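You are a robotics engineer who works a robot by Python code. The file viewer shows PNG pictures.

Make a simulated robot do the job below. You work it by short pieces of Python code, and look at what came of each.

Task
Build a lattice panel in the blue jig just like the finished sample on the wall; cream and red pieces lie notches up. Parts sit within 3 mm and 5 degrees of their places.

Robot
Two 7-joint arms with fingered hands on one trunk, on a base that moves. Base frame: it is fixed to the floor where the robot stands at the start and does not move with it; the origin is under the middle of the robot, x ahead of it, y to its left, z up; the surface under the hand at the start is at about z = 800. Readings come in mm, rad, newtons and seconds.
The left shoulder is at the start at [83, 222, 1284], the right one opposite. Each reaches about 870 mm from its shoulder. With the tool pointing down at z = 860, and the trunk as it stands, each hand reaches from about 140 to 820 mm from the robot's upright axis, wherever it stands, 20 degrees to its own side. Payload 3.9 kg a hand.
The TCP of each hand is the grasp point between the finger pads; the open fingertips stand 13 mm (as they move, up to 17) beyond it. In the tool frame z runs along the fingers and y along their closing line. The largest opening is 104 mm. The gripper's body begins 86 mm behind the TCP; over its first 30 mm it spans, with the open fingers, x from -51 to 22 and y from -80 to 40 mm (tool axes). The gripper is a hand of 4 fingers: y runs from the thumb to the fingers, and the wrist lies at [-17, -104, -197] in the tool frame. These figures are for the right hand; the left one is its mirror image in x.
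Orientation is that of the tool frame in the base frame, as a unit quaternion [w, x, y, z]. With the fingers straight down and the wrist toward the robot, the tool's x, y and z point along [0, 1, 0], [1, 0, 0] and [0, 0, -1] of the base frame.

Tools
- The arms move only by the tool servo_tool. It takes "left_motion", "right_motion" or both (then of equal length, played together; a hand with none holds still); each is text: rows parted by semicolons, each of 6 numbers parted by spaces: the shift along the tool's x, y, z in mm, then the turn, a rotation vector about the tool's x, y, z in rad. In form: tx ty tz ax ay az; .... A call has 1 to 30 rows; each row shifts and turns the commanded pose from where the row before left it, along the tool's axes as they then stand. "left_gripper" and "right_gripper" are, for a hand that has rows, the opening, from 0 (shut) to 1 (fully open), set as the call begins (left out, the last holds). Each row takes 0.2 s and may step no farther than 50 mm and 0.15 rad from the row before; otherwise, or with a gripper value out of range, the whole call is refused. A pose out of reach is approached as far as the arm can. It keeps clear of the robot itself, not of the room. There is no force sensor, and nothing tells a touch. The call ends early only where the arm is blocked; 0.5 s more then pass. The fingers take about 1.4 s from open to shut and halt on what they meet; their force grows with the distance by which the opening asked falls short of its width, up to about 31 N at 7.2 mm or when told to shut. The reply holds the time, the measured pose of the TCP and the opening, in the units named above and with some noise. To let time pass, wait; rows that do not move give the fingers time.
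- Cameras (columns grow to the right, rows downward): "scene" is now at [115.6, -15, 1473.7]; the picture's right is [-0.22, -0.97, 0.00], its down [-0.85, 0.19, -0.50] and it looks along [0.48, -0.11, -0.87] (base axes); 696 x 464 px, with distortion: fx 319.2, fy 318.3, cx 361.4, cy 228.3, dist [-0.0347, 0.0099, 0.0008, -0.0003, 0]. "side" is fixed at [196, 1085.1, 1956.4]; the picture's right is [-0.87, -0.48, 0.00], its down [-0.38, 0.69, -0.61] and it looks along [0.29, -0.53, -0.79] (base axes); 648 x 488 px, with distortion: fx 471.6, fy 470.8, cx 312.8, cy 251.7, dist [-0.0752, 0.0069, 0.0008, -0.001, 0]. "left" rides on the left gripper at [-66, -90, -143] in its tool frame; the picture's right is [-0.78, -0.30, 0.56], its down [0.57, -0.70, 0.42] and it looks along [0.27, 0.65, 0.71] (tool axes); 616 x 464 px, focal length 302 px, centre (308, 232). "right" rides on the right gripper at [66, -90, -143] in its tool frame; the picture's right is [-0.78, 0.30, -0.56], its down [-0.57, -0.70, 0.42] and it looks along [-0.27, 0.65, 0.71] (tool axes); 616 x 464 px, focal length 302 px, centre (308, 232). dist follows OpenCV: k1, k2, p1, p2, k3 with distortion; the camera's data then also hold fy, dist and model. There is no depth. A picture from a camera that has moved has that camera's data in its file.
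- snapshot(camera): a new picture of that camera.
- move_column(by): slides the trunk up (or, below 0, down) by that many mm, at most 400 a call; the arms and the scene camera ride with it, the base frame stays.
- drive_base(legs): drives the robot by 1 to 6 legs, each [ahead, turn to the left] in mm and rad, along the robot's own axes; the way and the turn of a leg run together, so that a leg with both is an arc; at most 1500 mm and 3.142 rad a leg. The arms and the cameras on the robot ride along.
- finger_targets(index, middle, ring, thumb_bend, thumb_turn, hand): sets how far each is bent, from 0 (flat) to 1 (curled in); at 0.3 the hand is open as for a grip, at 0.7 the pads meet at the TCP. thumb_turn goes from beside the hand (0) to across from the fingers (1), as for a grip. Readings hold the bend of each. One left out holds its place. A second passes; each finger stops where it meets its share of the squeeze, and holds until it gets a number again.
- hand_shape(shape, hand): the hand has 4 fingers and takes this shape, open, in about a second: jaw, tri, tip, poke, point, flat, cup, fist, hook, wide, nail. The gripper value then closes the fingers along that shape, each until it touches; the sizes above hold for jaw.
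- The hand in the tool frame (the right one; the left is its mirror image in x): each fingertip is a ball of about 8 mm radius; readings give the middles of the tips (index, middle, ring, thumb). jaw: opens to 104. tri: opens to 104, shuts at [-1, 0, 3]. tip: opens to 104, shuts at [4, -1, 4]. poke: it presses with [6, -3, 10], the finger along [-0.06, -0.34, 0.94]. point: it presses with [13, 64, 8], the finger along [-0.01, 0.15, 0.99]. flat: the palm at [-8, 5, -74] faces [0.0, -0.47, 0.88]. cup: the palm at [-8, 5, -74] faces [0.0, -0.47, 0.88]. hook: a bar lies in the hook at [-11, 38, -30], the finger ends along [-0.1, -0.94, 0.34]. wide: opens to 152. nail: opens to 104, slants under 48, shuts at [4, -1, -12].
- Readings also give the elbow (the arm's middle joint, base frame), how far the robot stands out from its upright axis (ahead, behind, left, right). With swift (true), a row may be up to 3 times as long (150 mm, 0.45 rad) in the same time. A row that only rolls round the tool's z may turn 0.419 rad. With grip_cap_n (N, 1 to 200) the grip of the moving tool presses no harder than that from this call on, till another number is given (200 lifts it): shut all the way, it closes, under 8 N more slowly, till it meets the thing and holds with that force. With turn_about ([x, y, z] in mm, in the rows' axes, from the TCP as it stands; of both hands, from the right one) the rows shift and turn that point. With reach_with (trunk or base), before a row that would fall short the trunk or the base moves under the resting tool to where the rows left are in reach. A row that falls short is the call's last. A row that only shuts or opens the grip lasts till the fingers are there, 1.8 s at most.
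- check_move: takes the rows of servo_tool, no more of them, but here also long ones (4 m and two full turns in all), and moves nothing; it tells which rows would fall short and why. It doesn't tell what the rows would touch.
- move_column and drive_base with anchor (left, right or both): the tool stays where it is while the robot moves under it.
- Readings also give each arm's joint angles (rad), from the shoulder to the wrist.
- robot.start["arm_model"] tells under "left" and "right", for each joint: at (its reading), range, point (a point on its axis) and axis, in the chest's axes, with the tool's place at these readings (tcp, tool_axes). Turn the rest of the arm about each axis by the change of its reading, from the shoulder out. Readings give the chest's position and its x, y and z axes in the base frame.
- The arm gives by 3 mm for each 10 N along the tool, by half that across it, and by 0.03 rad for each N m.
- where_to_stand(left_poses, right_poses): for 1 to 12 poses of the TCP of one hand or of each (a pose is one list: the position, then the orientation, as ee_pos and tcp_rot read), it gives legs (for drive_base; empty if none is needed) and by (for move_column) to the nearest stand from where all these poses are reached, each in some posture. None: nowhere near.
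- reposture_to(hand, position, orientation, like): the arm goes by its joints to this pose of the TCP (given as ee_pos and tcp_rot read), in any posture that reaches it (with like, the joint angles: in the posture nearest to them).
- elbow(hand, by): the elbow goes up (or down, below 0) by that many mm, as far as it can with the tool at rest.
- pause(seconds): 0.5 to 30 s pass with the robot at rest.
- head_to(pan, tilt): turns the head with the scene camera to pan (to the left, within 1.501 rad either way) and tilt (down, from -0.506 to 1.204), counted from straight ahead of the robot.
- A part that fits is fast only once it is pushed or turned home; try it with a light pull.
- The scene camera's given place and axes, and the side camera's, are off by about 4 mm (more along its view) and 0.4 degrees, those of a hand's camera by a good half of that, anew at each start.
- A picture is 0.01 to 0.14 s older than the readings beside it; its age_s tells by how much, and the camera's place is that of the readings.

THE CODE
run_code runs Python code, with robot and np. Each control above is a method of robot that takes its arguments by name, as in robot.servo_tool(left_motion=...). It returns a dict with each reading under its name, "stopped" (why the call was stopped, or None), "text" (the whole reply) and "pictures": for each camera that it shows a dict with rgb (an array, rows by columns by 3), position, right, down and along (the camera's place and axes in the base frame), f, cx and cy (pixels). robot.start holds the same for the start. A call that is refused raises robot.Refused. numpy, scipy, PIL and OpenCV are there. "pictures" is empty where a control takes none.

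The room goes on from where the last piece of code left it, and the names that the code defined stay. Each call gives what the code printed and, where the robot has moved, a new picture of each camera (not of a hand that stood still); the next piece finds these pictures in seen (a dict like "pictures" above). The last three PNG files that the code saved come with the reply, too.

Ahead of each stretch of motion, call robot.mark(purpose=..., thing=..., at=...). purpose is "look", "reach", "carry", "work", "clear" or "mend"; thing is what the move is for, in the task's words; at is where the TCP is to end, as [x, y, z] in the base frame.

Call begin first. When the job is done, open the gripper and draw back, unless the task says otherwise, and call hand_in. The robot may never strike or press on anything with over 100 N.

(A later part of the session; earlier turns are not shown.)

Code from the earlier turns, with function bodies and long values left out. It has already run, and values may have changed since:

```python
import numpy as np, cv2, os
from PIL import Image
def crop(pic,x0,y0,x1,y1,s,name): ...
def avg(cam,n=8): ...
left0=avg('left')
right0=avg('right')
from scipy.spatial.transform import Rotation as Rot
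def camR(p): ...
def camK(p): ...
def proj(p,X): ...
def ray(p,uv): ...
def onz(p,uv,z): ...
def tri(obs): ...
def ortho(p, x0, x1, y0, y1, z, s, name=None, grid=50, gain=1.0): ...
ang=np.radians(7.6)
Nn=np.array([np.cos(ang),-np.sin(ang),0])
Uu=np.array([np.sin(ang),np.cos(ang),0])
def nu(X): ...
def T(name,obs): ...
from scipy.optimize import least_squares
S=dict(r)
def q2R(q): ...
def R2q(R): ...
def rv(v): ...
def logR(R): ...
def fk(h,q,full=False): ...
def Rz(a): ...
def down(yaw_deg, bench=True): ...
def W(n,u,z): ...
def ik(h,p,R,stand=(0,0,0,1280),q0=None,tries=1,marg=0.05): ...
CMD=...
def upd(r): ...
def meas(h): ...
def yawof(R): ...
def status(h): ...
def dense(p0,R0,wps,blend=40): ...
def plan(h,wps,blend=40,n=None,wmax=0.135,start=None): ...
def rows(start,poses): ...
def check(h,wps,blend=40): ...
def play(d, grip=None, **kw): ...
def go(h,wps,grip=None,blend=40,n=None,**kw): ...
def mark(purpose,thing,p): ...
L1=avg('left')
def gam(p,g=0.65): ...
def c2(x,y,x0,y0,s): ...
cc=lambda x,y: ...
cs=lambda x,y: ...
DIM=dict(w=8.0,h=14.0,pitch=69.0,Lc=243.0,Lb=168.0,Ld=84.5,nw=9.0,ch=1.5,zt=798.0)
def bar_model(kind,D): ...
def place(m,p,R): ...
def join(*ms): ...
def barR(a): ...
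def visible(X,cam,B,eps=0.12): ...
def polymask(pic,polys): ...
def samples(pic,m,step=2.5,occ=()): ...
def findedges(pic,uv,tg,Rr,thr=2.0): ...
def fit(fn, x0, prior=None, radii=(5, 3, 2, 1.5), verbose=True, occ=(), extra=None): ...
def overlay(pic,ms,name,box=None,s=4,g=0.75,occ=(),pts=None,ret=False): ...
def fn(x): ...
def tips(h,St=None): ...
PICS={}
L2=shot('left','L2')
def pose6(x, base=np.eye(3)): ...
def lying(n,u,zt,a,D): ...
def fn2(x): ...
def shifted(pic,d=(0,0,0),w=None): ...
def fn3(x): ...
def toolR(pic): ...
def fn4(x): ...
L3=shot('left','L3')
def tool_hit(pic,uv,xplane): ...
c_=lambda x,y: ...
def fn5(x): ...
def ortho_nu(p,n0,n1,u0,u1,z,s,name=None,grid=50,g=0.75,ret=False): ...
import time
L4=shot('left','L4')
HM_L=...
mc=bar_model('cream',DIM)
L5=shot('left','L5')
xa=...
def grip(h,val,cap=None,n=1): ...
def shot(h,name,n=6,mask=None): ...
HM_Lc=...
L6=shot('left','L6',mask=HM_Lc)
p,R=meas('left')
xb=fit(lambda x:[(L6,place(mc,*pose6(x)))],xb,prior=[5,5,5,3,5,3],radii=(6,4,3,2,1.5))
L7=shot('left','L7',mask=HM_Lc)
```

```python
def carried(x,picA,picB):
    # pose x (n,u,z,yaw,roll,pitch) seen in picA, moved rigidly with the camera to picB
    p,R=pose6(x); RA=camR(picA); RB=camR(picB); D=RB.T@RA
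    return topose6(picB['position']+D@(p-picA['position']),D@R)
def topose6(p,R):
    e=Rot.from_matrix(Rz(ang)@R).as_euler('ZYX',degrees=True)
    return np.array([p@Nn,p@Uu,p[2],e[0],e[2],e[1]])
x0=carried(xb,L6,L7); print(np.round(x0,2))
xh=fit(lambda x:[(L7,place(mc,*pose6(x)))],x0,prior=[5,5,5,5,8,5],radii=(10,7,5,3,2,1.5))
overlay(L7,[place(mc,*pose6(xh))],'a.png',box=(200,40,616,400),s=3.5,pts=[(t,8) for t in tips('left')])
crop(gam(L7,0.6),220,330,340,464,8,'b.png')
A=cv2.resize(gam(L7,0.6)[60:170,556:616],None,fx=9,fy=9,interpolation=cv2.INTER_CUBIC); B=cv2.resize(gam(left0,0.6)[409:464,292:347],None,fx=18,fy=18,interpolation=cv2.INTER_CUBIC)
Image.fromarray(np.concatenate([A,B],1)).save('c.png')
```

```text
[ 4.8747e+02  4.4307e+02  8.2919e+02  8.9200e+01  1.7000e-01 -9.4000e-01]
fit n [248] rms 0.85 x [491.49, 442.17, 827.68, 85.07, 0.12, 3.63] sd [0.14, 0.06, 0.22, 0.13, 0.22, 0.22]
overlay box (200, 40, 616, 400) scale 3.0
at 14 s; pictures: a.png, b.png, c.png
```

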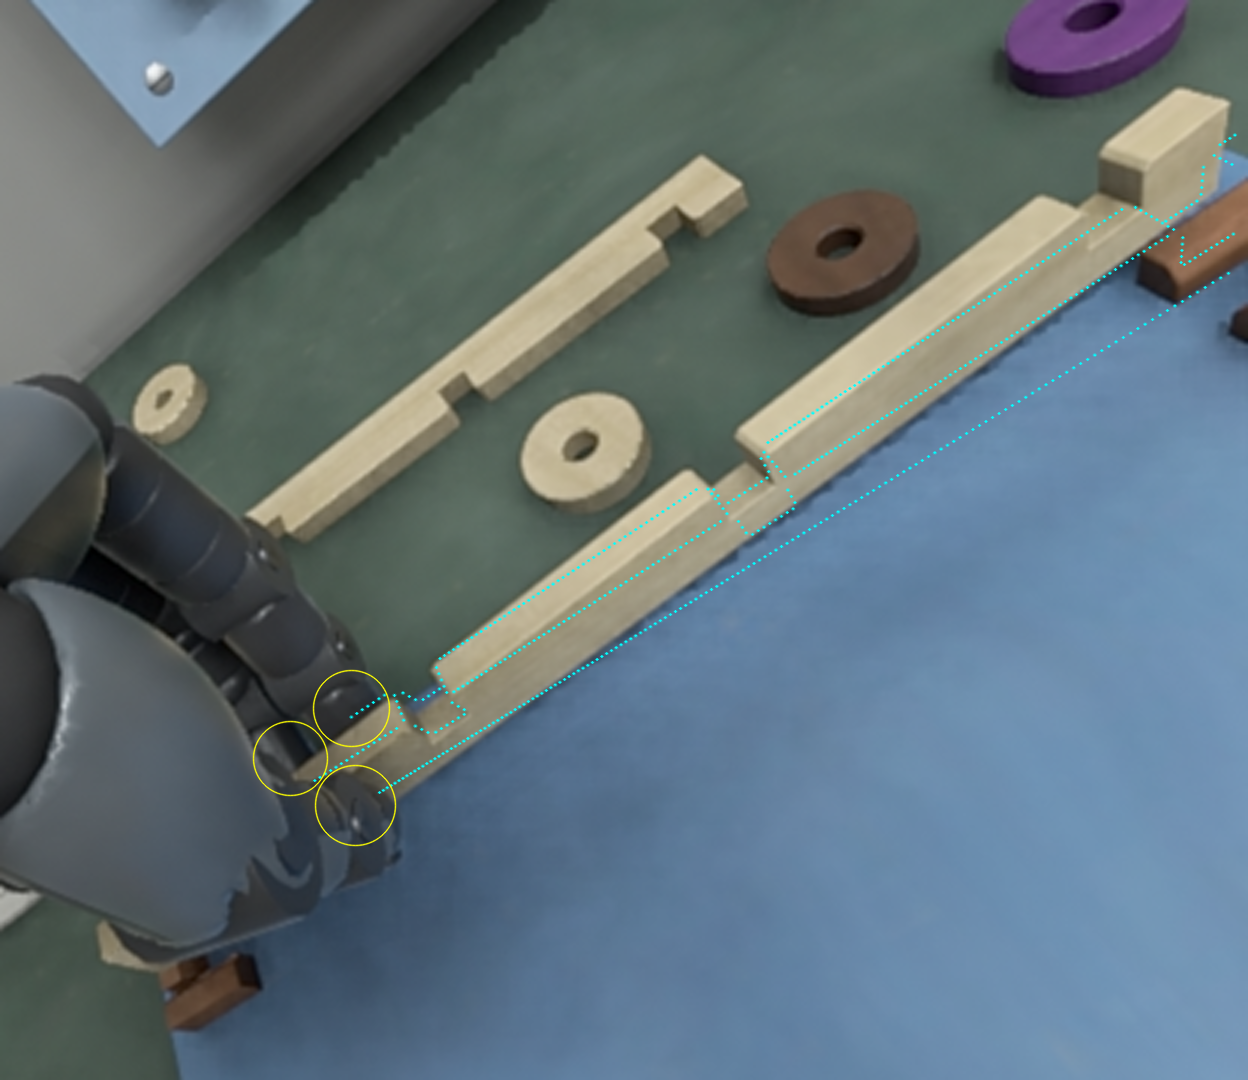

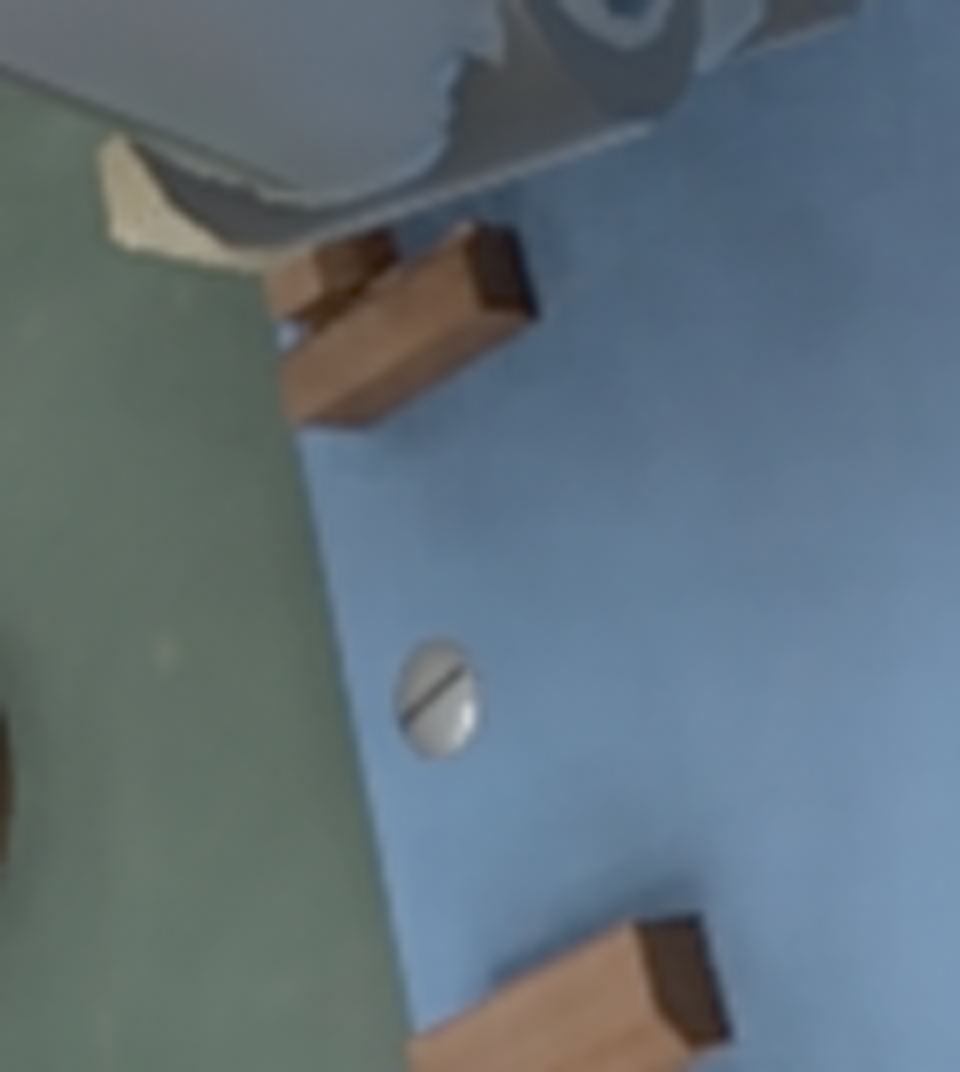

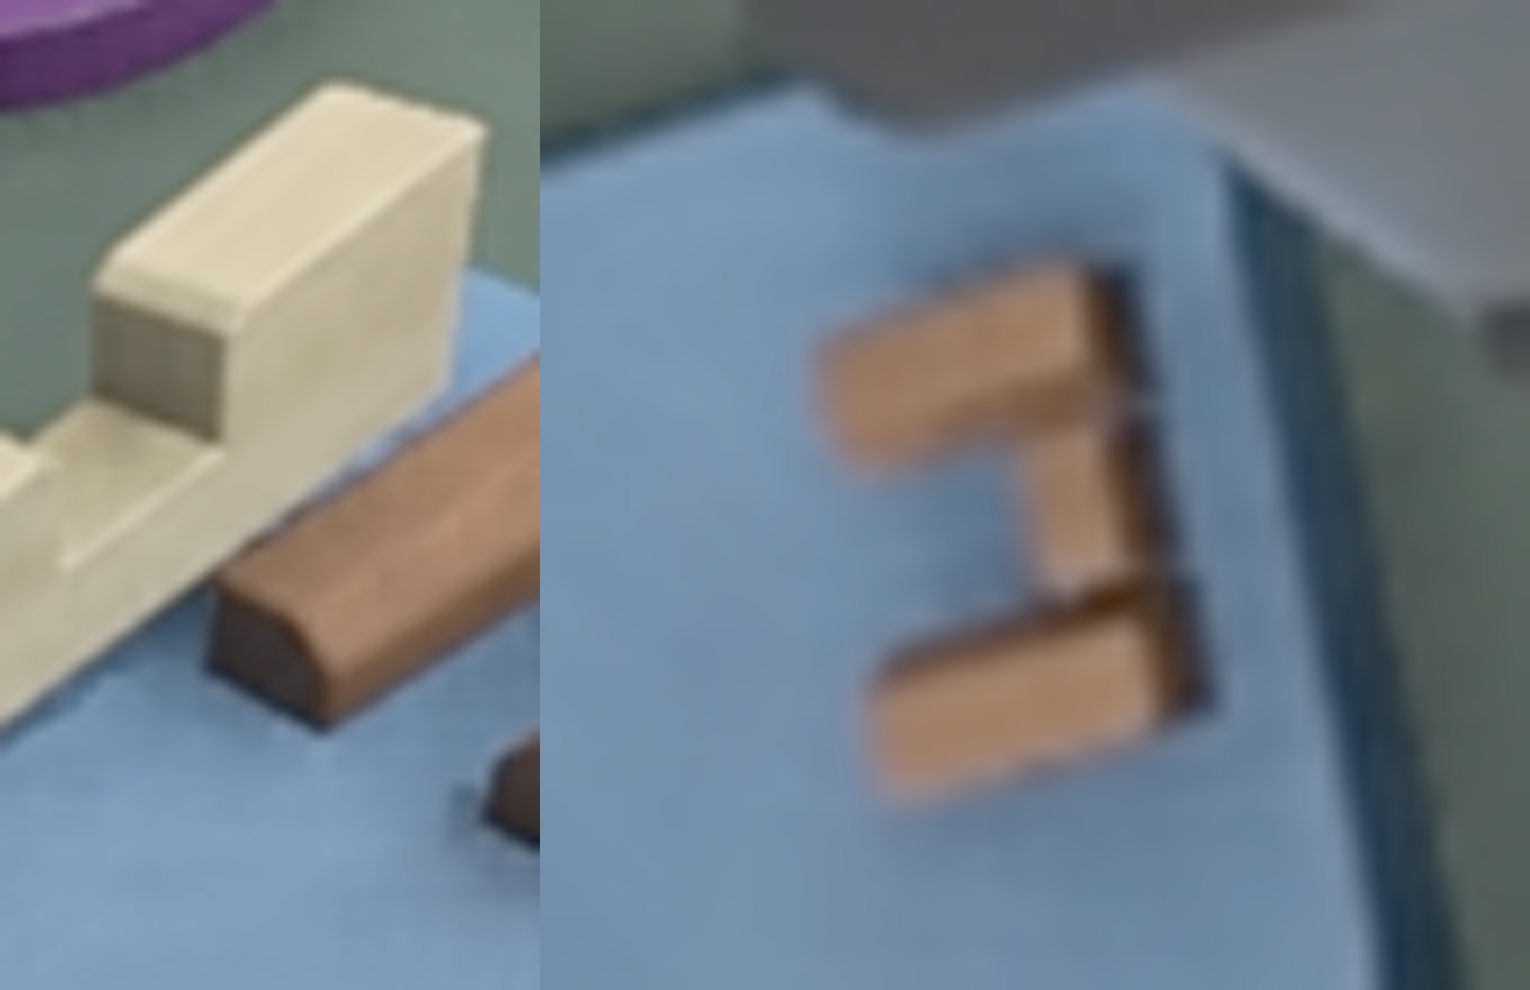

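```python
def pnp(pic,pairs,x0):
    X=np.array([a for a,b in pairs],float); uv=np.array([b for a,b in pairs],float)
    def res(x):
        p,R=pose6(x); return np.r_[(proj(pic,X@R.T+p)-uv).ravel(),(x-x0)*0.02]
    s=least_squares(res,x0); print('pnp',np.round(s.x,2),'rms',np.sqrt(np.mean(s.fun**2)).round(2)); return s.x
c9=lambda x,y:c2(x,y,556,60,9); c8=lambda x,y:c2(x,y,220,330,8); c3=lambda x,y:c2(x,y,200,40,3)
w2=3.9
xh=pnp(L7,[((-120,-w2,18),c9(335,82)),((-120,w2,18),c9(487,128)),((-120,w2,0),c9(448,385)),((-106.4,w2,9),c9(222,445)),((-97.6,w2,9),c9(62,570)),((120,w2,18),c8(115,242)),((-38.4,w2,9),c3(773,481)),((29.6,w2,9),c3(465,712))],x0)
xh=fit(lambda x:[(L7,place(mc,*pose6(x)))],xh,prior=[5,5,5,5,8,5],radii=(3,2,1.5))
overlay(L7,[place(mc,*pose6(xh))],'a.png',box=(200,40,616,400),s=3.5,pts=[(t,8) for t in tips('left')])
def boxm(x0,x1,y0,y1,z0,z1,ch=None):
    # box; ch=(axis,sign,size): chamfer on a top edge
    V=lambda i,j,k:np.array([(x0,x1)[i],(y0,y1)[j],(z0,z1)[k]],float)
    def top(i,j):
        v=V(i,j,1); lo=v.copy()
        if ch is not None and (i,j)[ch[0]]==(1 if ch[1]>0 else 0): v[ch[0]]-=ch[1]*ch[2]; lo[2]-=ch[2]
        return v,lo
    E=[]; cyc=[(0,0),(1,0),(1,1),(0,1)]
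    for a,b in zip(cyc,cyc[1:]+cyc[:1]):
        E.append([V(*a,0),V(*b,0)]); E.append([V(*a,0),top(*a)[1]])
        onch=ch is not None and a[ch[0]]==b[ch[0]]==(1 if ch[1]>0 else 0)
        if onch: E.append([top(*a)[1],top(*b)[1]])
        else: E.append([top(*a)[0],top(*b)[0]])
    c=np.array([x0+x1,y0+y1,z0+z1])/2; s=np.abs([x1-x0,y1-y0,z1-z0])/2
    if ch is None: B=[(c,np.eye(3),s)]
    else:
        c1=c.copy();s1=s.copy(); c1[2]-=ch[2]/2; s1[2]-=ch[2]/2
        c2_=c.copy();s2=s.copy(); c2_[ch[0]]-=ch[1]*ch[2]/2; s2[ch[0]]-=ch[2]/2
        B=[(c1,np.eye(3),s1),(c2_,np.eye(3),s2)]
    return np.array(E),B
JD=dict(t=8.,PL=272.,PW=194.,g=10.,bw=8.,bh=8.,xi=109.,xo=129.,xe=121.,ew=8.,ch=2.)
def jig_model(J,plate=True):
    ms=[boxm(-J['PL']/2,J['PL']/2,-J['PW']/2,J['PW']/2,-J['t'],0)] if plate else []
    for y in(-68,0,68):
        for s in(-1,1):
            xa,xb_=sorted((s*J['xi'],s*J['xo'])); g=J['g']/2
            ms.append(boxm(xa,xb_,y+g,y+g+J['bw'],0,J['bh'],(1,-1,J['ch']))); ms.append(boxm(xa,xb_,y-g-J['bw'],y-g,0,J['bh'],(1,1,J['ch'])))
            xa,xb_=sorted((s*J['xe'],s*(J['xe']+J['ew']))); ms.append(boxm(xa,xb_,y-4,y+4,0,J['bh'],(0,-s,J['ch'])))
    return join(*ms)
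cz=lambda x,y:c2(x-540,y,292,409,18)
for nm,pic,uv,z in [('L7 Rfar blk inner bottom',L7,c9(328,732),806),('L7 Rfar blk outer bottom',L7,c9(205,668),806),('L7 Rnear blk inner bottom',L7,c9(483,822),806),('L7 Lnear outer bottom',L7,c8(540,316),806),('L7 Lnear outer bottom end',L7,c8(365,428),806),('L7 Lnear outer top',L7,c8(483,308),814),('L7 Lmid far outer bottom',L7,c8(700,912),806),('inner',L7,c8(732,1042),806),('screw',L7,c8(440,700),807),
   ('L0 far outer top',left0,cz(815,335),814),('L0 near outer top',left0,cz(893,808),814),('L0 near outer top end',left0,cz(1160,735),814),('L0 near outer bot end',left0,cz(1215,712),806),('L0 plate far left',left0,c2(80,858,160,240,4),806)]:
    print(nm,nu(onz(pic,uv,z)))
```

```text
pnp [ 4.9408e+02  4.4296e+02  8.2724e+02  9.2740e+01  1.2400e+00 -4.0000e-01] rms 0.49
fit n [452] rms 0.59 x [493.07, 442.89, 828.12, 93.27, 1.24, -1.02] sd [0.12, 0.06, 0.21, 0.06, 0.1, 0.1]
overlay box (200, 40, 616, 400) scale 3.0
L7 Rfar blk inner bottom [493.3 329.3 806. ]
L7 Rfar blk outer bottom [501.4 329.3 806. ]
L7 Rnear blk inner bottom [483.4 329.7 806. ]
L7 Lnear outer bottom [478.1 553.4 806. ]
L7 Lnear outer bottom end [478.1 574.  806. ]
L7 Lnear outer top [478.  553.4 814. ]
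L7 Lmid far outer bottom [433.5 553.9 806. ]
inner [425.4 554.2 806. ]
screw [455.2 571.9 807. ]
L0 far outer top [499.2 334.7 814. ]
L0 near outer top [472.9 334.6 814. ]
L0 near outer top end [473.  313.8 814. ]
L0 near outer bot end [473.7 314.3 806. ]
L0 plate far left [515.8 580.4 806. ]
at 14 s; pictures: a.png
```

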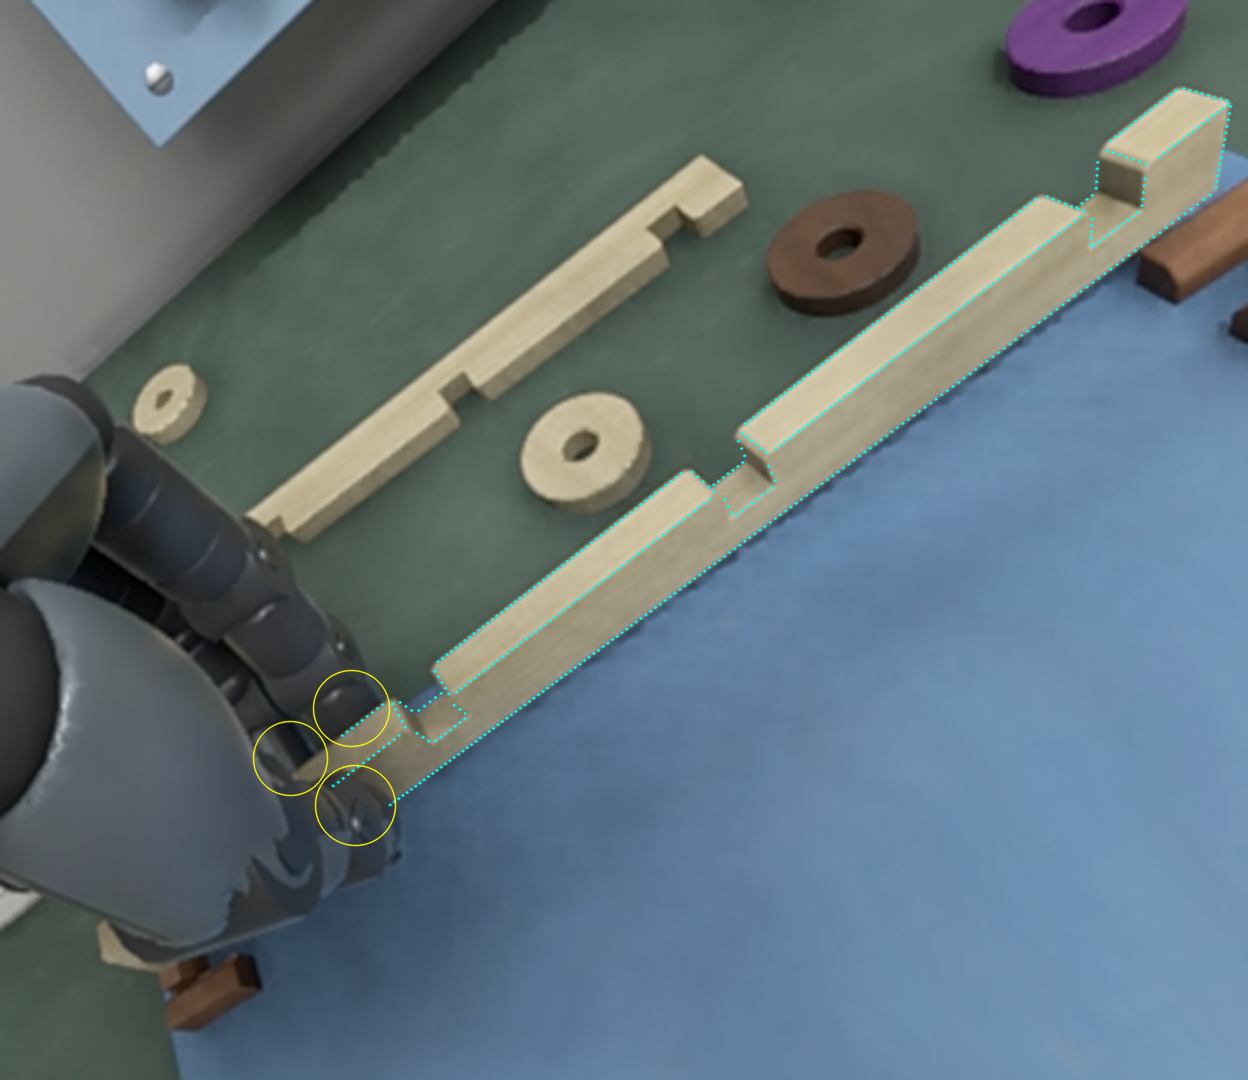

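```python
left0['cmd']=(np.array(robot.start['left_ee_pos']),q2R(robot.start['left_tcp_rot'])); right0['cmd']=(np.array(robot.start['right_ee_pos']),q2R(robot.start['right_tcp_rot']))
polymask(L3,[[(0,268),(120,190),(210,162),(285,195),(328,260),(300,292),(288,300),(300,320),(340,318),(347,345),(335,365),(245,385),(180,325),(70,464),(0,464)]])
MOUNT={'left':np.array([-66.5,-90.4,-143.3]),'right':np.array([66.5,-90.,-143.5])}
CAL={'left':dict(w=np.zeros(3),d=np.zeros(3),f=302.4),'right':dict(w=np.zeros(3),d=np.zeros(3),f=302.4)}
RC={'left':camR(L1)@toolR(L1),'right':camR(right0)@toolR(right0)}
def cam(pic,w=None,d=None,f=None,dp=(0,0,0),dw=(0,0,0)):
    h=pic['hand']; C=CAL[h]; w=C['w'] if w is None else w; d=C['d'] if d is None else d; f=f or C['f']
    Rg=camR(pic); Rt=Rg.T@RC[h]   # tool axes from the camera's axes
    pm=np.array(pic['S'][h+'_ee_pos']); pc=pic['cmd'][0]; pg=pic['position']-Rt@MOUNT[h]
    if np.linalg.norm(pc-pm)>4: pc=pm
    pt=0.5*pc+0.25*pm+0.25*pg
    q=dict(pic); q['src']=pic; q['position']=pt+Rt@(MOUNT[h]+d)+np.asarray(dp,float); q['f']=f
    R=rv(np.radians(dw))@rv(Rt@np.radians(w))@Rg.T; q['right'],q['down'],q['along']=R.T; q['tcp']=pt; q['Rt']=Rt
    return q
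views=[left0,L1,L3,L4,L5,L7]
names='w h pitch Lc nw ch Ld hr zt  a0n a0u a0a bn bu ba a1n a1u a1a rn ru ra  jn ju jz ja g bw bh xi xo xe PL PW wx wy wz f'.split()
init=dict(w=7.8,h=18,pitch=68,Lc=240,nw=8.8,ch=1.3,Ld=84,hr=17.7,zt=797.5,a0n=594.9,a0u=445.6,a0a=89.13,bn=642.6,bu=446.7,ba=90.55,a1n=606.9,a1u=473,a1a=88.62,rn=640.3,ru=254,ra=89,
  jn=421.3,ju=442,jz=806,ja=89.3,g=9.5,bw=8,bh=8,xi=111,xo=131,xe=121.5,PL=274,PW=192,wx=0,wy=0,wz=0,f=302.4)
pri=dict(pitch=0.005,f=0.3,wx=.15,wy=.15,wz=.15)
def fnc(x):
    v=dict(zip(names,x)); D=dict(DIM); D.update({k:v[k] for k in('w','h','pitch','Lc','nw','ch','Ld')}); m=bar_model('cream',D); zt=v['zt']
    A0=place(m,W(v['a0n'],v['a0u'],zt),barR(v['a0a'])); B=place(m,W(v['bn'],v['bu'],zt),barR(v['ba'])); A1=place(m,*lying(v['a1n'],v['a1u'],zt,v['a1a'],D))
    Dr=dict(D); Dr['h']=v['hr']; Rd=place(bar_model('red',Dr),W(v['rn'],v['ru'],zt),barR(v['ra']))
    J=dict(JD); J.update({k:v[k] for k in('g','bw','bh','xi','xo','xe','PL','PW')}); Jg=place(jig_model(J),W(v['jn'],v['ju'],v['jz']),barR(v['ja']))
    Ms=[join(A0,B,Rd,Jg),join(A0,B,Rd),join(A1,Rd),join(A1,B),join(A1,B),join(A1,Rd,Jg)]
    Ms[5]=(Ms[5][0],Ms[5][1]+place(mc,*pose6(xh))[1])
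    dp=x[len(names):].reshape(-1,3)
    return [(cam(p_,w=[v['wx'],v['wy'],v['wz']],f=v['f'],dp=dp[i]),Ms[i]) for i,p_ in enumerate(views)]
x0=np.r_[[init[k] for k in names],np.zeros(18)]
t0=time.time()
xc=fit(fnc,x0,prior=[pri.get(k,2) for k in names]+[0.15]*18,radii=(4,2.5,1.5),verbose=False)
print(time.time()-t0,{k:round(float(v),2) for k,v in zip(names,xc)},np.round(xc[len(names):].reshape(-1,3),2))
F=fnc(xc); overlay(*F[5],'a.png',box=(200,0,616,464),s=2.5); overlay(*F[0],'b.png',box=(170,270,400,464),s=6); overlay(*F[4],'c.png',box=(200,60,616,464),s=3)
```

```text
29.502440690994263 {'w': 7.99, 'h': 17.95, 'pitch': 68.0, 'Lc': 240.22, 'nw': 9.09, 'ch': 0.46, 'Ld': 83.12, 'hr': 17.33, 'zt': 797.81, 'a0n': 594.5, 'a0u': 444.71, 'a0a': 88.98, 'bn': 642.61, 'bu': 446.09, 'ba': 90.01, 'a1n': 606.85, 'a1u': 472.13, 'a1a': 88.54, 'rn': 639.71, 'ru': 253.98, 'ra': 88.79, 'jn': 419.77, 'ju': 442.47, 'jz': 809.17, 'ja': 89.21, 'g': 9.19, 'bw': 8.42, 'bh': 8.59, 'xi': 109.35, 'xo': 134.22, 'xe': 125.87, 'PL': 273.69, 'PW': 190.73, 'wx': 0.09, 'wy': -0.09, 'wz': 0.15, 'f': 301.97} [[ 0.4   0.06  0.29]
 [ 0.3   0.13  0.19]
 [-0.7  -0.21  0.09]
 [ 0.14 -0.21 -0.02]
 [-0.05 -0.38 -0.28]
 [-0.07  0.62 -0.28]]
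overlay box (200, 0, 616, 464) scale 2.5
overlay box (170, 270, 400, 464) scale 6.0
overlay box (200, 60, 616, 464) scale 2.5
at 14 s; pictures: a.png, b.png, c.png
```

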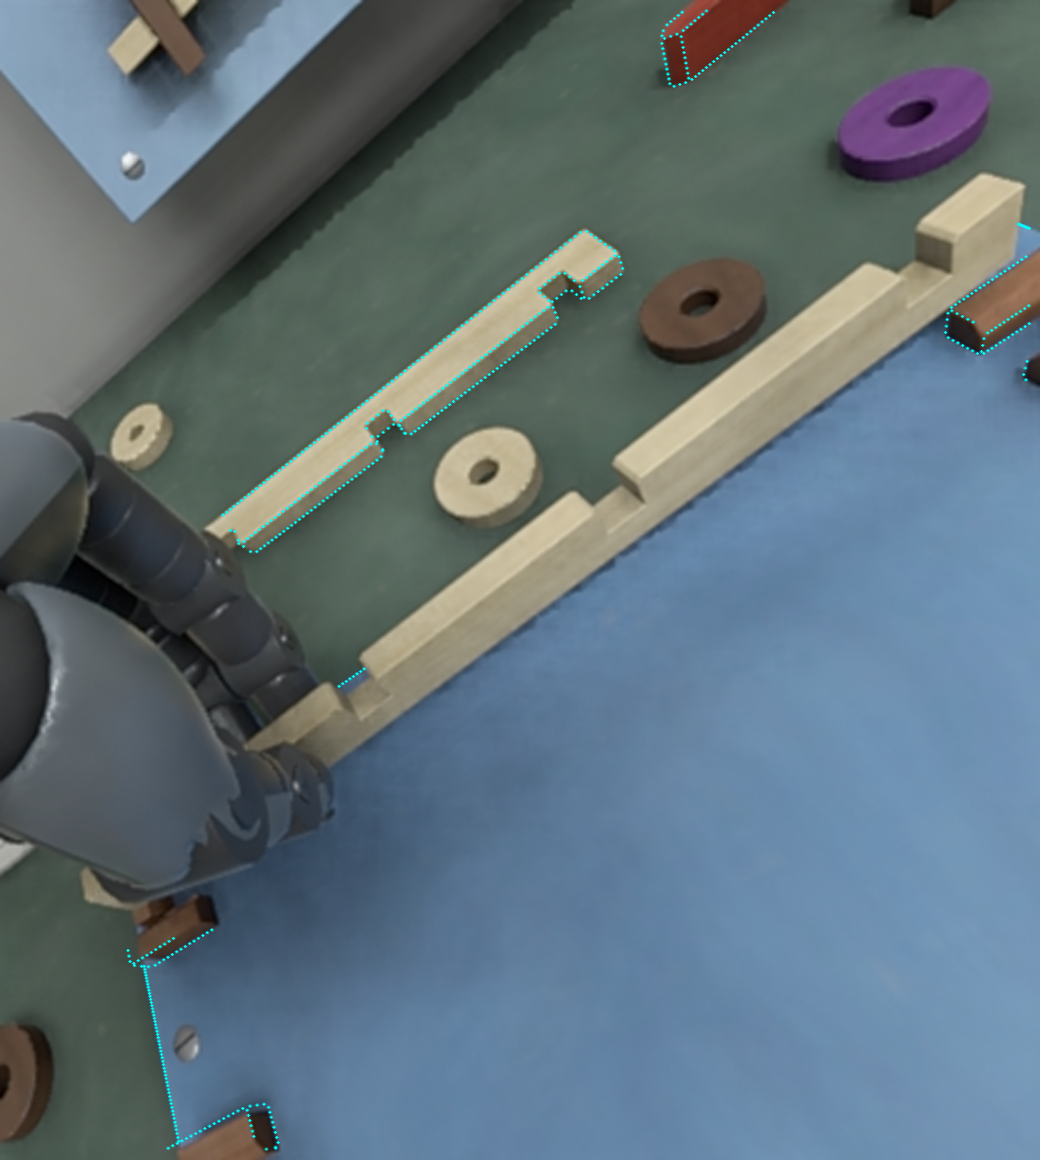

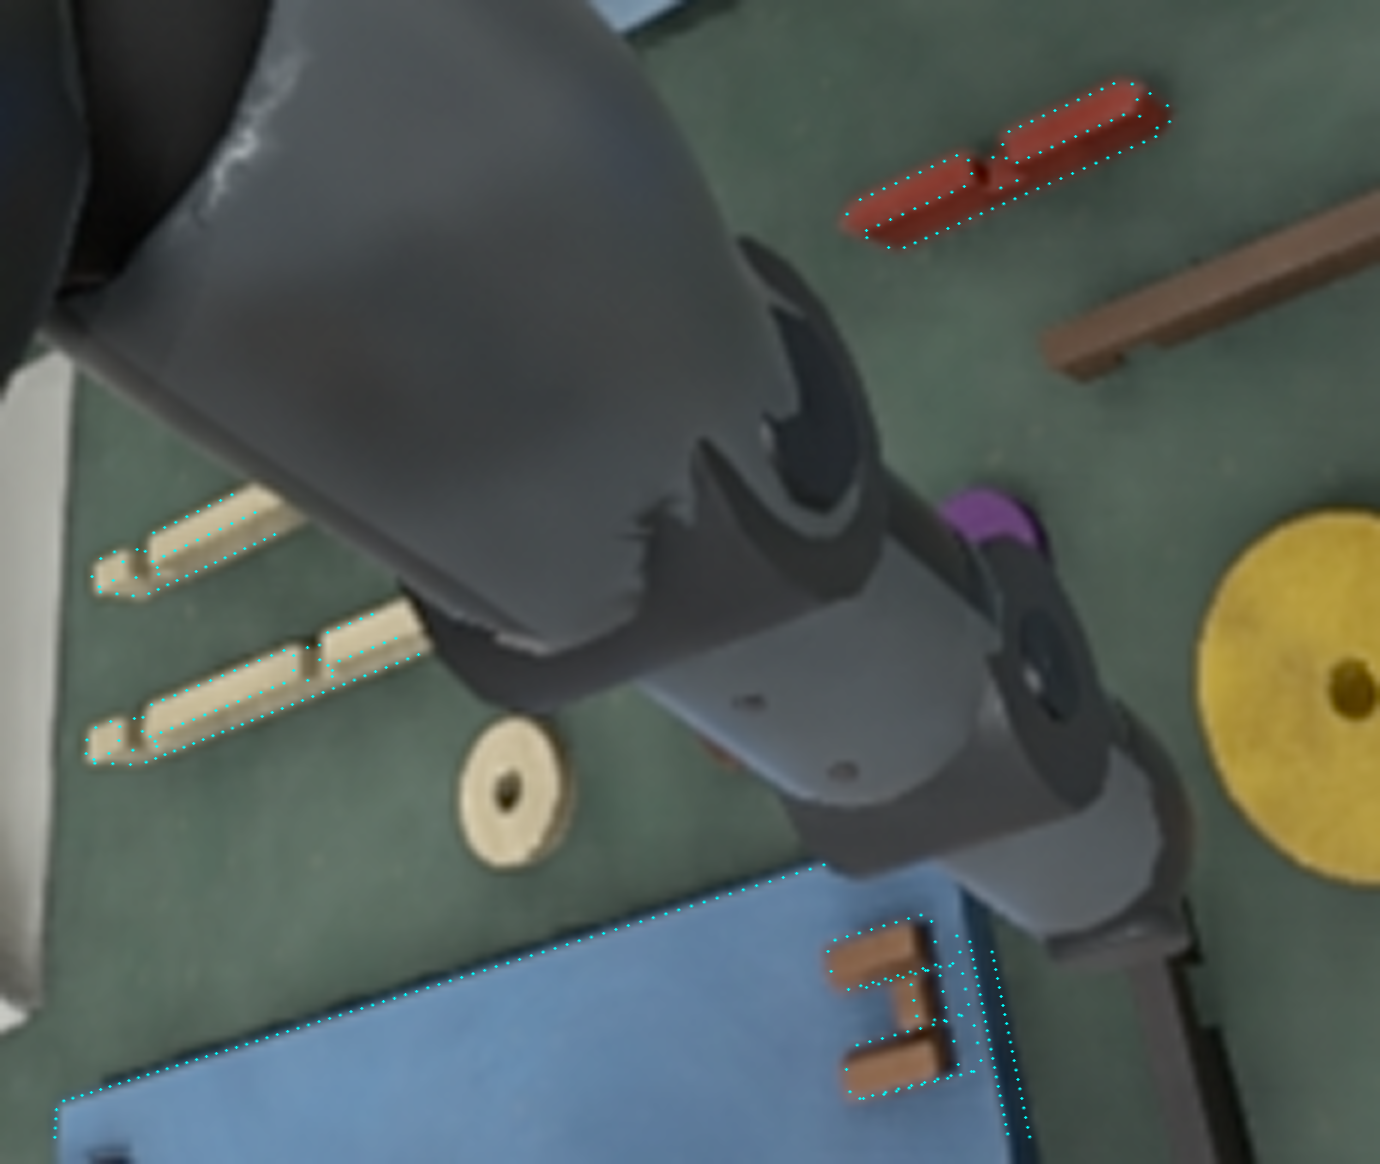

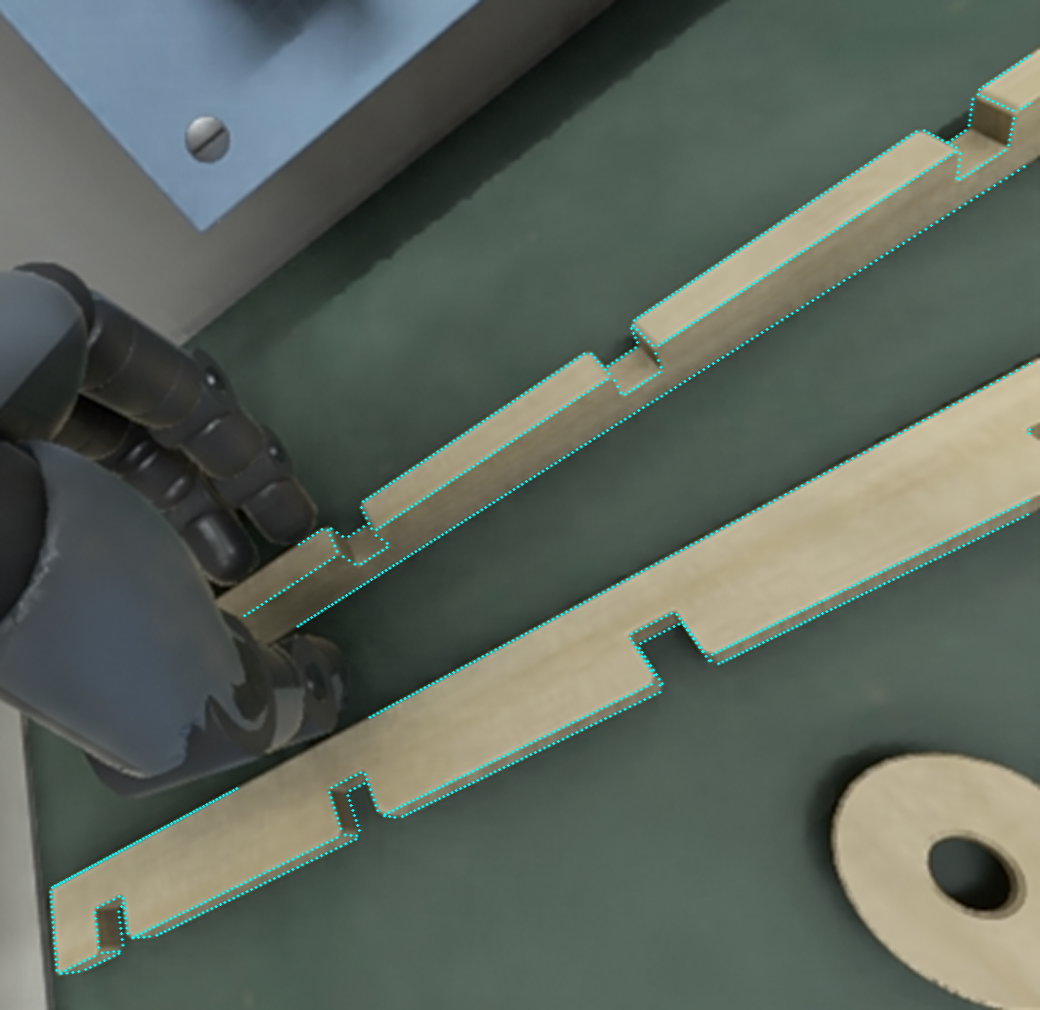

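```python
DIM.update(w=8.0,h=18.0,pitch=68.0,Lc=240.0,nw=9.0,ch=1.0,Ld=83.4,zt=797.8)
mc=bar_model('cream',DIM)
CAL['left']['w']=np.array([0.09,-0.09,0.1]); CAL['left']['f']=302.2
HM_Lc=[[(0,268),(120,190),(210,162),(280,195),(322,265),(312,288),(300,300),(328,305),(335,340),(300,347),(250,364),(180,325),(70,464),(0,464)]]
polymask(L7,HM_Lc)
C7=cam(L7,dp=W(0,0,0)+[-0.07,0.62,-0.28]); C0=cam(left0,dp=[0.4,0.06,0.29])
def jres(x):
    jn,ju,jz,ja,g,bw,bh,xi,xo,xe=x; a=g/2;b=a+bw
    o7=[((-xi,-68-a,0),c9(328,732)),((-xi,-68-b,0),c9(205,668)),((-xi,-68-b,bh),c9(217,577)),((-xi,-68+a,0),c9(483,822)),((xi,-68+b,0),c8(540,316)),((xo,-68+b,0),c8(365,428)),((xi,-68+b,bh),c8(483,308)),((xo,-68+b,bh),c8(290,422)),((xi,-b,0),c8(700,912)),((xi,-a,0),c8(732,1042)),((xi,-b,bh),c8(635,922)),((xe,-64,0),c8(398,262))]
    o0=[((-xi,-68-b,bh),cz(815,335)),((-xi,-68+b,bh),cz(893,808)),((-xo,-68+b,bh),cz(1160,735)),((-xo,-68+b,0),cz(1215,712)),((-xo,-68-b,bh),cz(1075,255))]
    o=[]
    for C,ob in((C7,o7),(C0,o0)):
        X=np.array([p_ for p_,_ in ob])@barR(ja).T+W(jn,ju,jz); o.append((proj(C,X)-np.array([u_ for _,u_ in ob])).ravel())
    return np.concatenate(o)
s=least_squares(jres,[420,442,809,89.2,9.2,8,8,110,130,121]); print(np.round(s.x,2),np.round(s.fun,1))
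jx=s.x
JD.update(t=10,g=jx[4],bw=jx[5],bh=jx[6],xi=jx[7],xo=jx[8],xe=jx[9],PL=273.5,PW=190.5)
held=place(mc,*pose6(xh))
def fnj(x):
    J=dict(JD); J.update(g=x[4],bw=x[5],bh=x[6],xi=x[7],xo=x[8],PL=x[9],PW=x[10]); M=place(jig_model(J),W(*x[:3]),barR(x[3]))
    return [(C7,(M[0],M[1]+held[1])),(C0,M)]
xj=fit(fnj,np.r_[jx[:9],273.5,190.5],prior=[2]*11,radii=(1.5,1.5,1.2))
xh=fit(lambda x:[(C7,place(mc,*pose6(x)))],xh,prior=[5,5,5,5,8,5],radii=(2,1.5,1.5))
F=fnj(xj); overlay(C7,[F[0][1],place(mc,*pose6(xh))],'a.png',box=(220,250,360,464),s=5.5); overlay(C7,[F[0][1],place(mc,*pose6(xh))],'b.png',box=(420,60,616,240),s=6); overlay(*F[1],'c.png',box=(280,400,360,464),s=12)
```

```text
[419.3  442.41 810.62  89.29   9.21   7.87   7.83 108.71 129.41 120.45] [ 0.1  0.1  0.2 -0.1  0.2  0.2 -0.2 -0.7 -0.2 -0.  -1.   0.1 -0.4 -0.2
  0.6  0.1 -0.3 -0.6  0.1 -0.7 -0.  -0.7  1.6  2.6 -0.1  0.4 -0.5 -0.5
 -0.4 -0.3  0.1  0.4 -0.3  0.7]
fit n [198, 151] rms 0.64 x [419.34, 442.43, 809.28, 89.35, 8.95, 7.99, 8.74, 109.16, 129.55, 273.57, 191.34] sd [0.04, 0.03, 0.07, 0.01, 0.1, 0.06, 0.1, 0.06, 0.15, 0.11, 0.13]
fit n [471] rms 0.52 x [493.99, 443.25, 826.14, 92.85, 1.44, -0.42] sd [0.05, 0.05, 0.08, 0.03, 0.09, 0.05]
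overlay box (220, 250, 360, 464) scale 5.5
overlay box (420, 60, 616, 240) scale 6.0
overlay box (280, 400, 360, 464) scale 12.0
at 14 s; pictures: a.png, b.png, c.png
```

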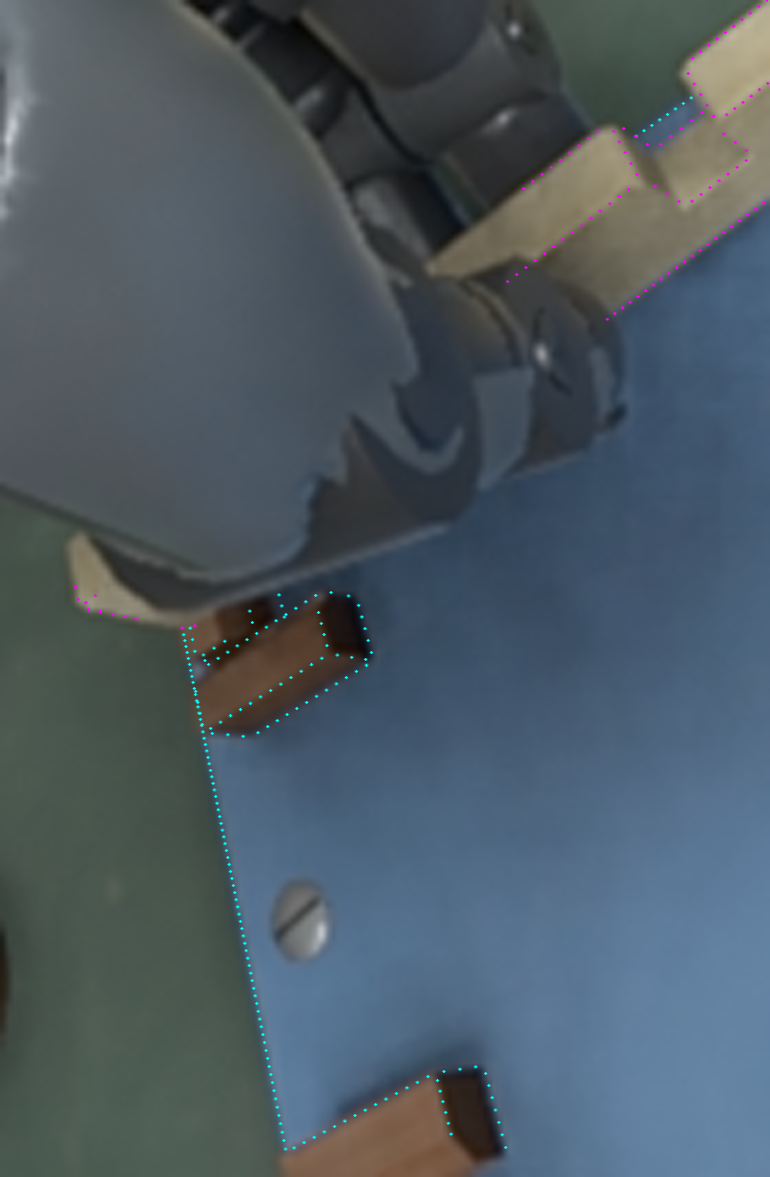

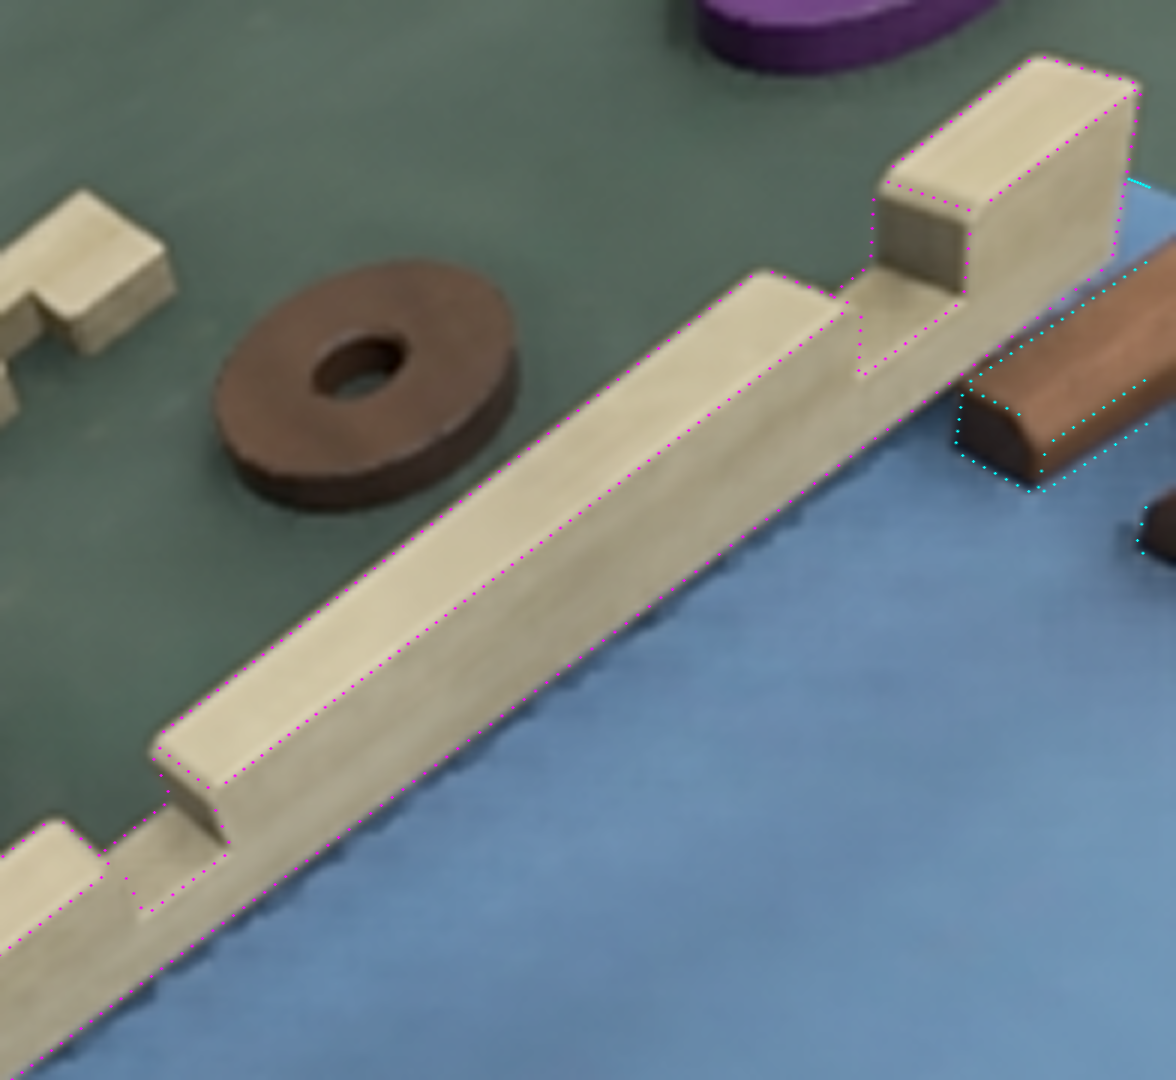

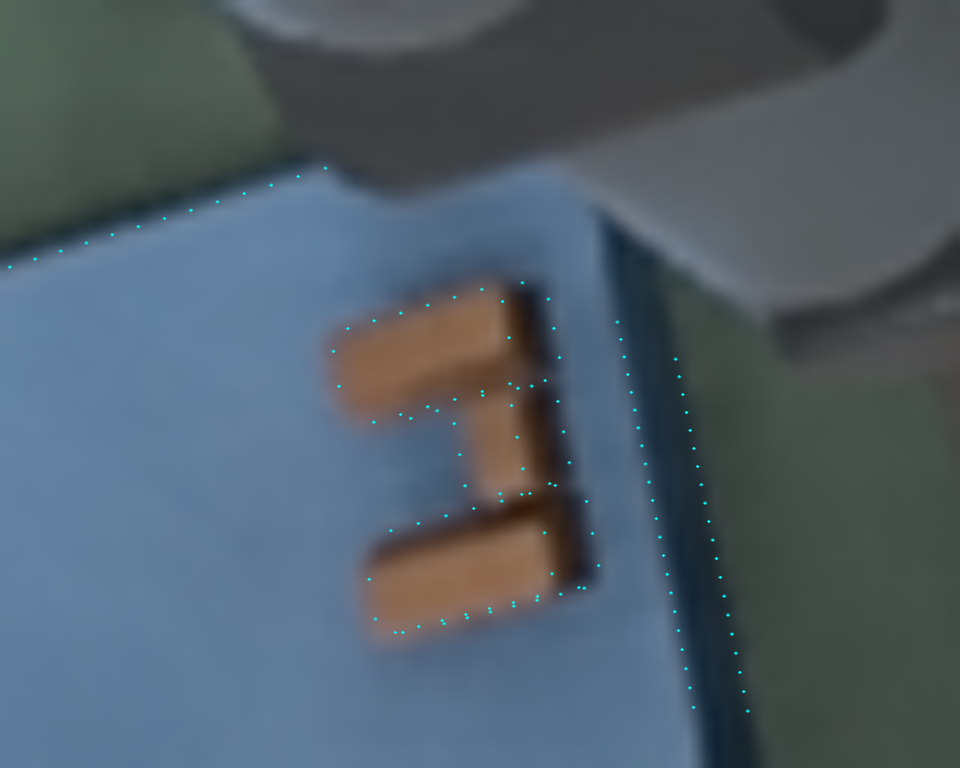

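```python
JD.update(t=12,g=9.2,bw=8,bh=8,xi=108.9,xo=129.3,xe=120.6,PL=273.5,PW=191,ch=2.5)
JIG=np.array([419.3,442.4,810.1,89.32])
def jpose(jx_,jy_,a=0,dz=0,J=None):
    J=JIG if J is None else J
    p=W(*J[:3])+barR(J[3])@[jx_,jy_,dz]; return np.array([p@Nn,p@Uu,p[2],J[3]+a,0,0])
def tool_for(cmd,xbar,xt,kr=1.0,kp=1.0):
    xt=np.array(xt,float); xt[4]+= (1-kr)*(xbar[4]-xt[4]); xt[5]+=(1-kp)*(xbar[5]-xt[5])
    p,R=pose6(xbar); pt,Rt=pose6(xt); D=Rt@R.T
    return pt+D@(cmd[0]-p), D@cmd[1]
def moved(xbar,c0,c1):
    p,R=pose6(xbar); D=c1[1]@c0[1].T; return topose6(c1[0]+D@(p-c0[0]),D@R)
xt=jpose(0,-68,0,10.5); print(xt)
c0=CMD['left']; c1=tool_for(c0,xh,xt,0.7,0.7)
r=go('left',[(c1[0],c1[1],5)])
L8=shot('left','L8',mask=HM_Lc); C8=cam(L8)
xh=fit(lambda x:[(C8,place(mc,*pose6(x)))],moved(xh,c0,c1),prior=[5,5,5,5,8,5],radii=(4,3,2,1.5))
held=place(mc,*pose6(xh)); mj=jig_model(JD)
xj=fit(lambda x:[(C8,place(mj,W(*x[:3]),barR(x[3])))],JIG,prior=[2,2,0.2,0.1],radii=(3,2,1.5),occ=held[1])
print('bar - slot',np.round(xh-jpose(0,-68,J=xj),2))
overlay(C8,[(lambda M:(M[0],M[1]+held[1]))(place(mj,W(*xj[:3]),barR(xj[3]))),held],'a.png',box=(200,60,616,464),s=3)
```

```text
[487.29521098 441.5929787  820.6         89.32         0.
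   0.        ]
left t 15.3 nu [489.6 497.3 837.6] yaw -4.83 err [-1.8  0.1  0.4] rot [ 0.06 -0.23  0.31] gap 1.6 stopped None
   tips [[-6.5, 8.9, 4.2], [10.7, 7.3, 4.6], [30.7, -5.1, -64.1], [-0.5, -11.2, 2.6]] q [0.237, 1.293, -0.775, 1.639, 1.014, -0.421, 0.314] elbow [  70.1  506.1 1190.8] chest [-0.3, 0.7, 1280.0]
fit n [469] rms 0.53 x [487.49, 440.95, 820.52, 89.56, 0.21, -0.06] sd [0.05, 0.05, 0.09, 0.03, 0.09, 0.06]
fit n [329] rms 0.81 x [420.15, 441.74, 809.13, 89.53] sd [0.03, 0.04, 0.04, 0.01]
bar - slot [-0.66 -0.23 11.39  0.03  0.21 -0.06]
overlay box (200, 60, 616, 464) scale 2.5
at 15 s; pictures: scene, left, side, a.png
```

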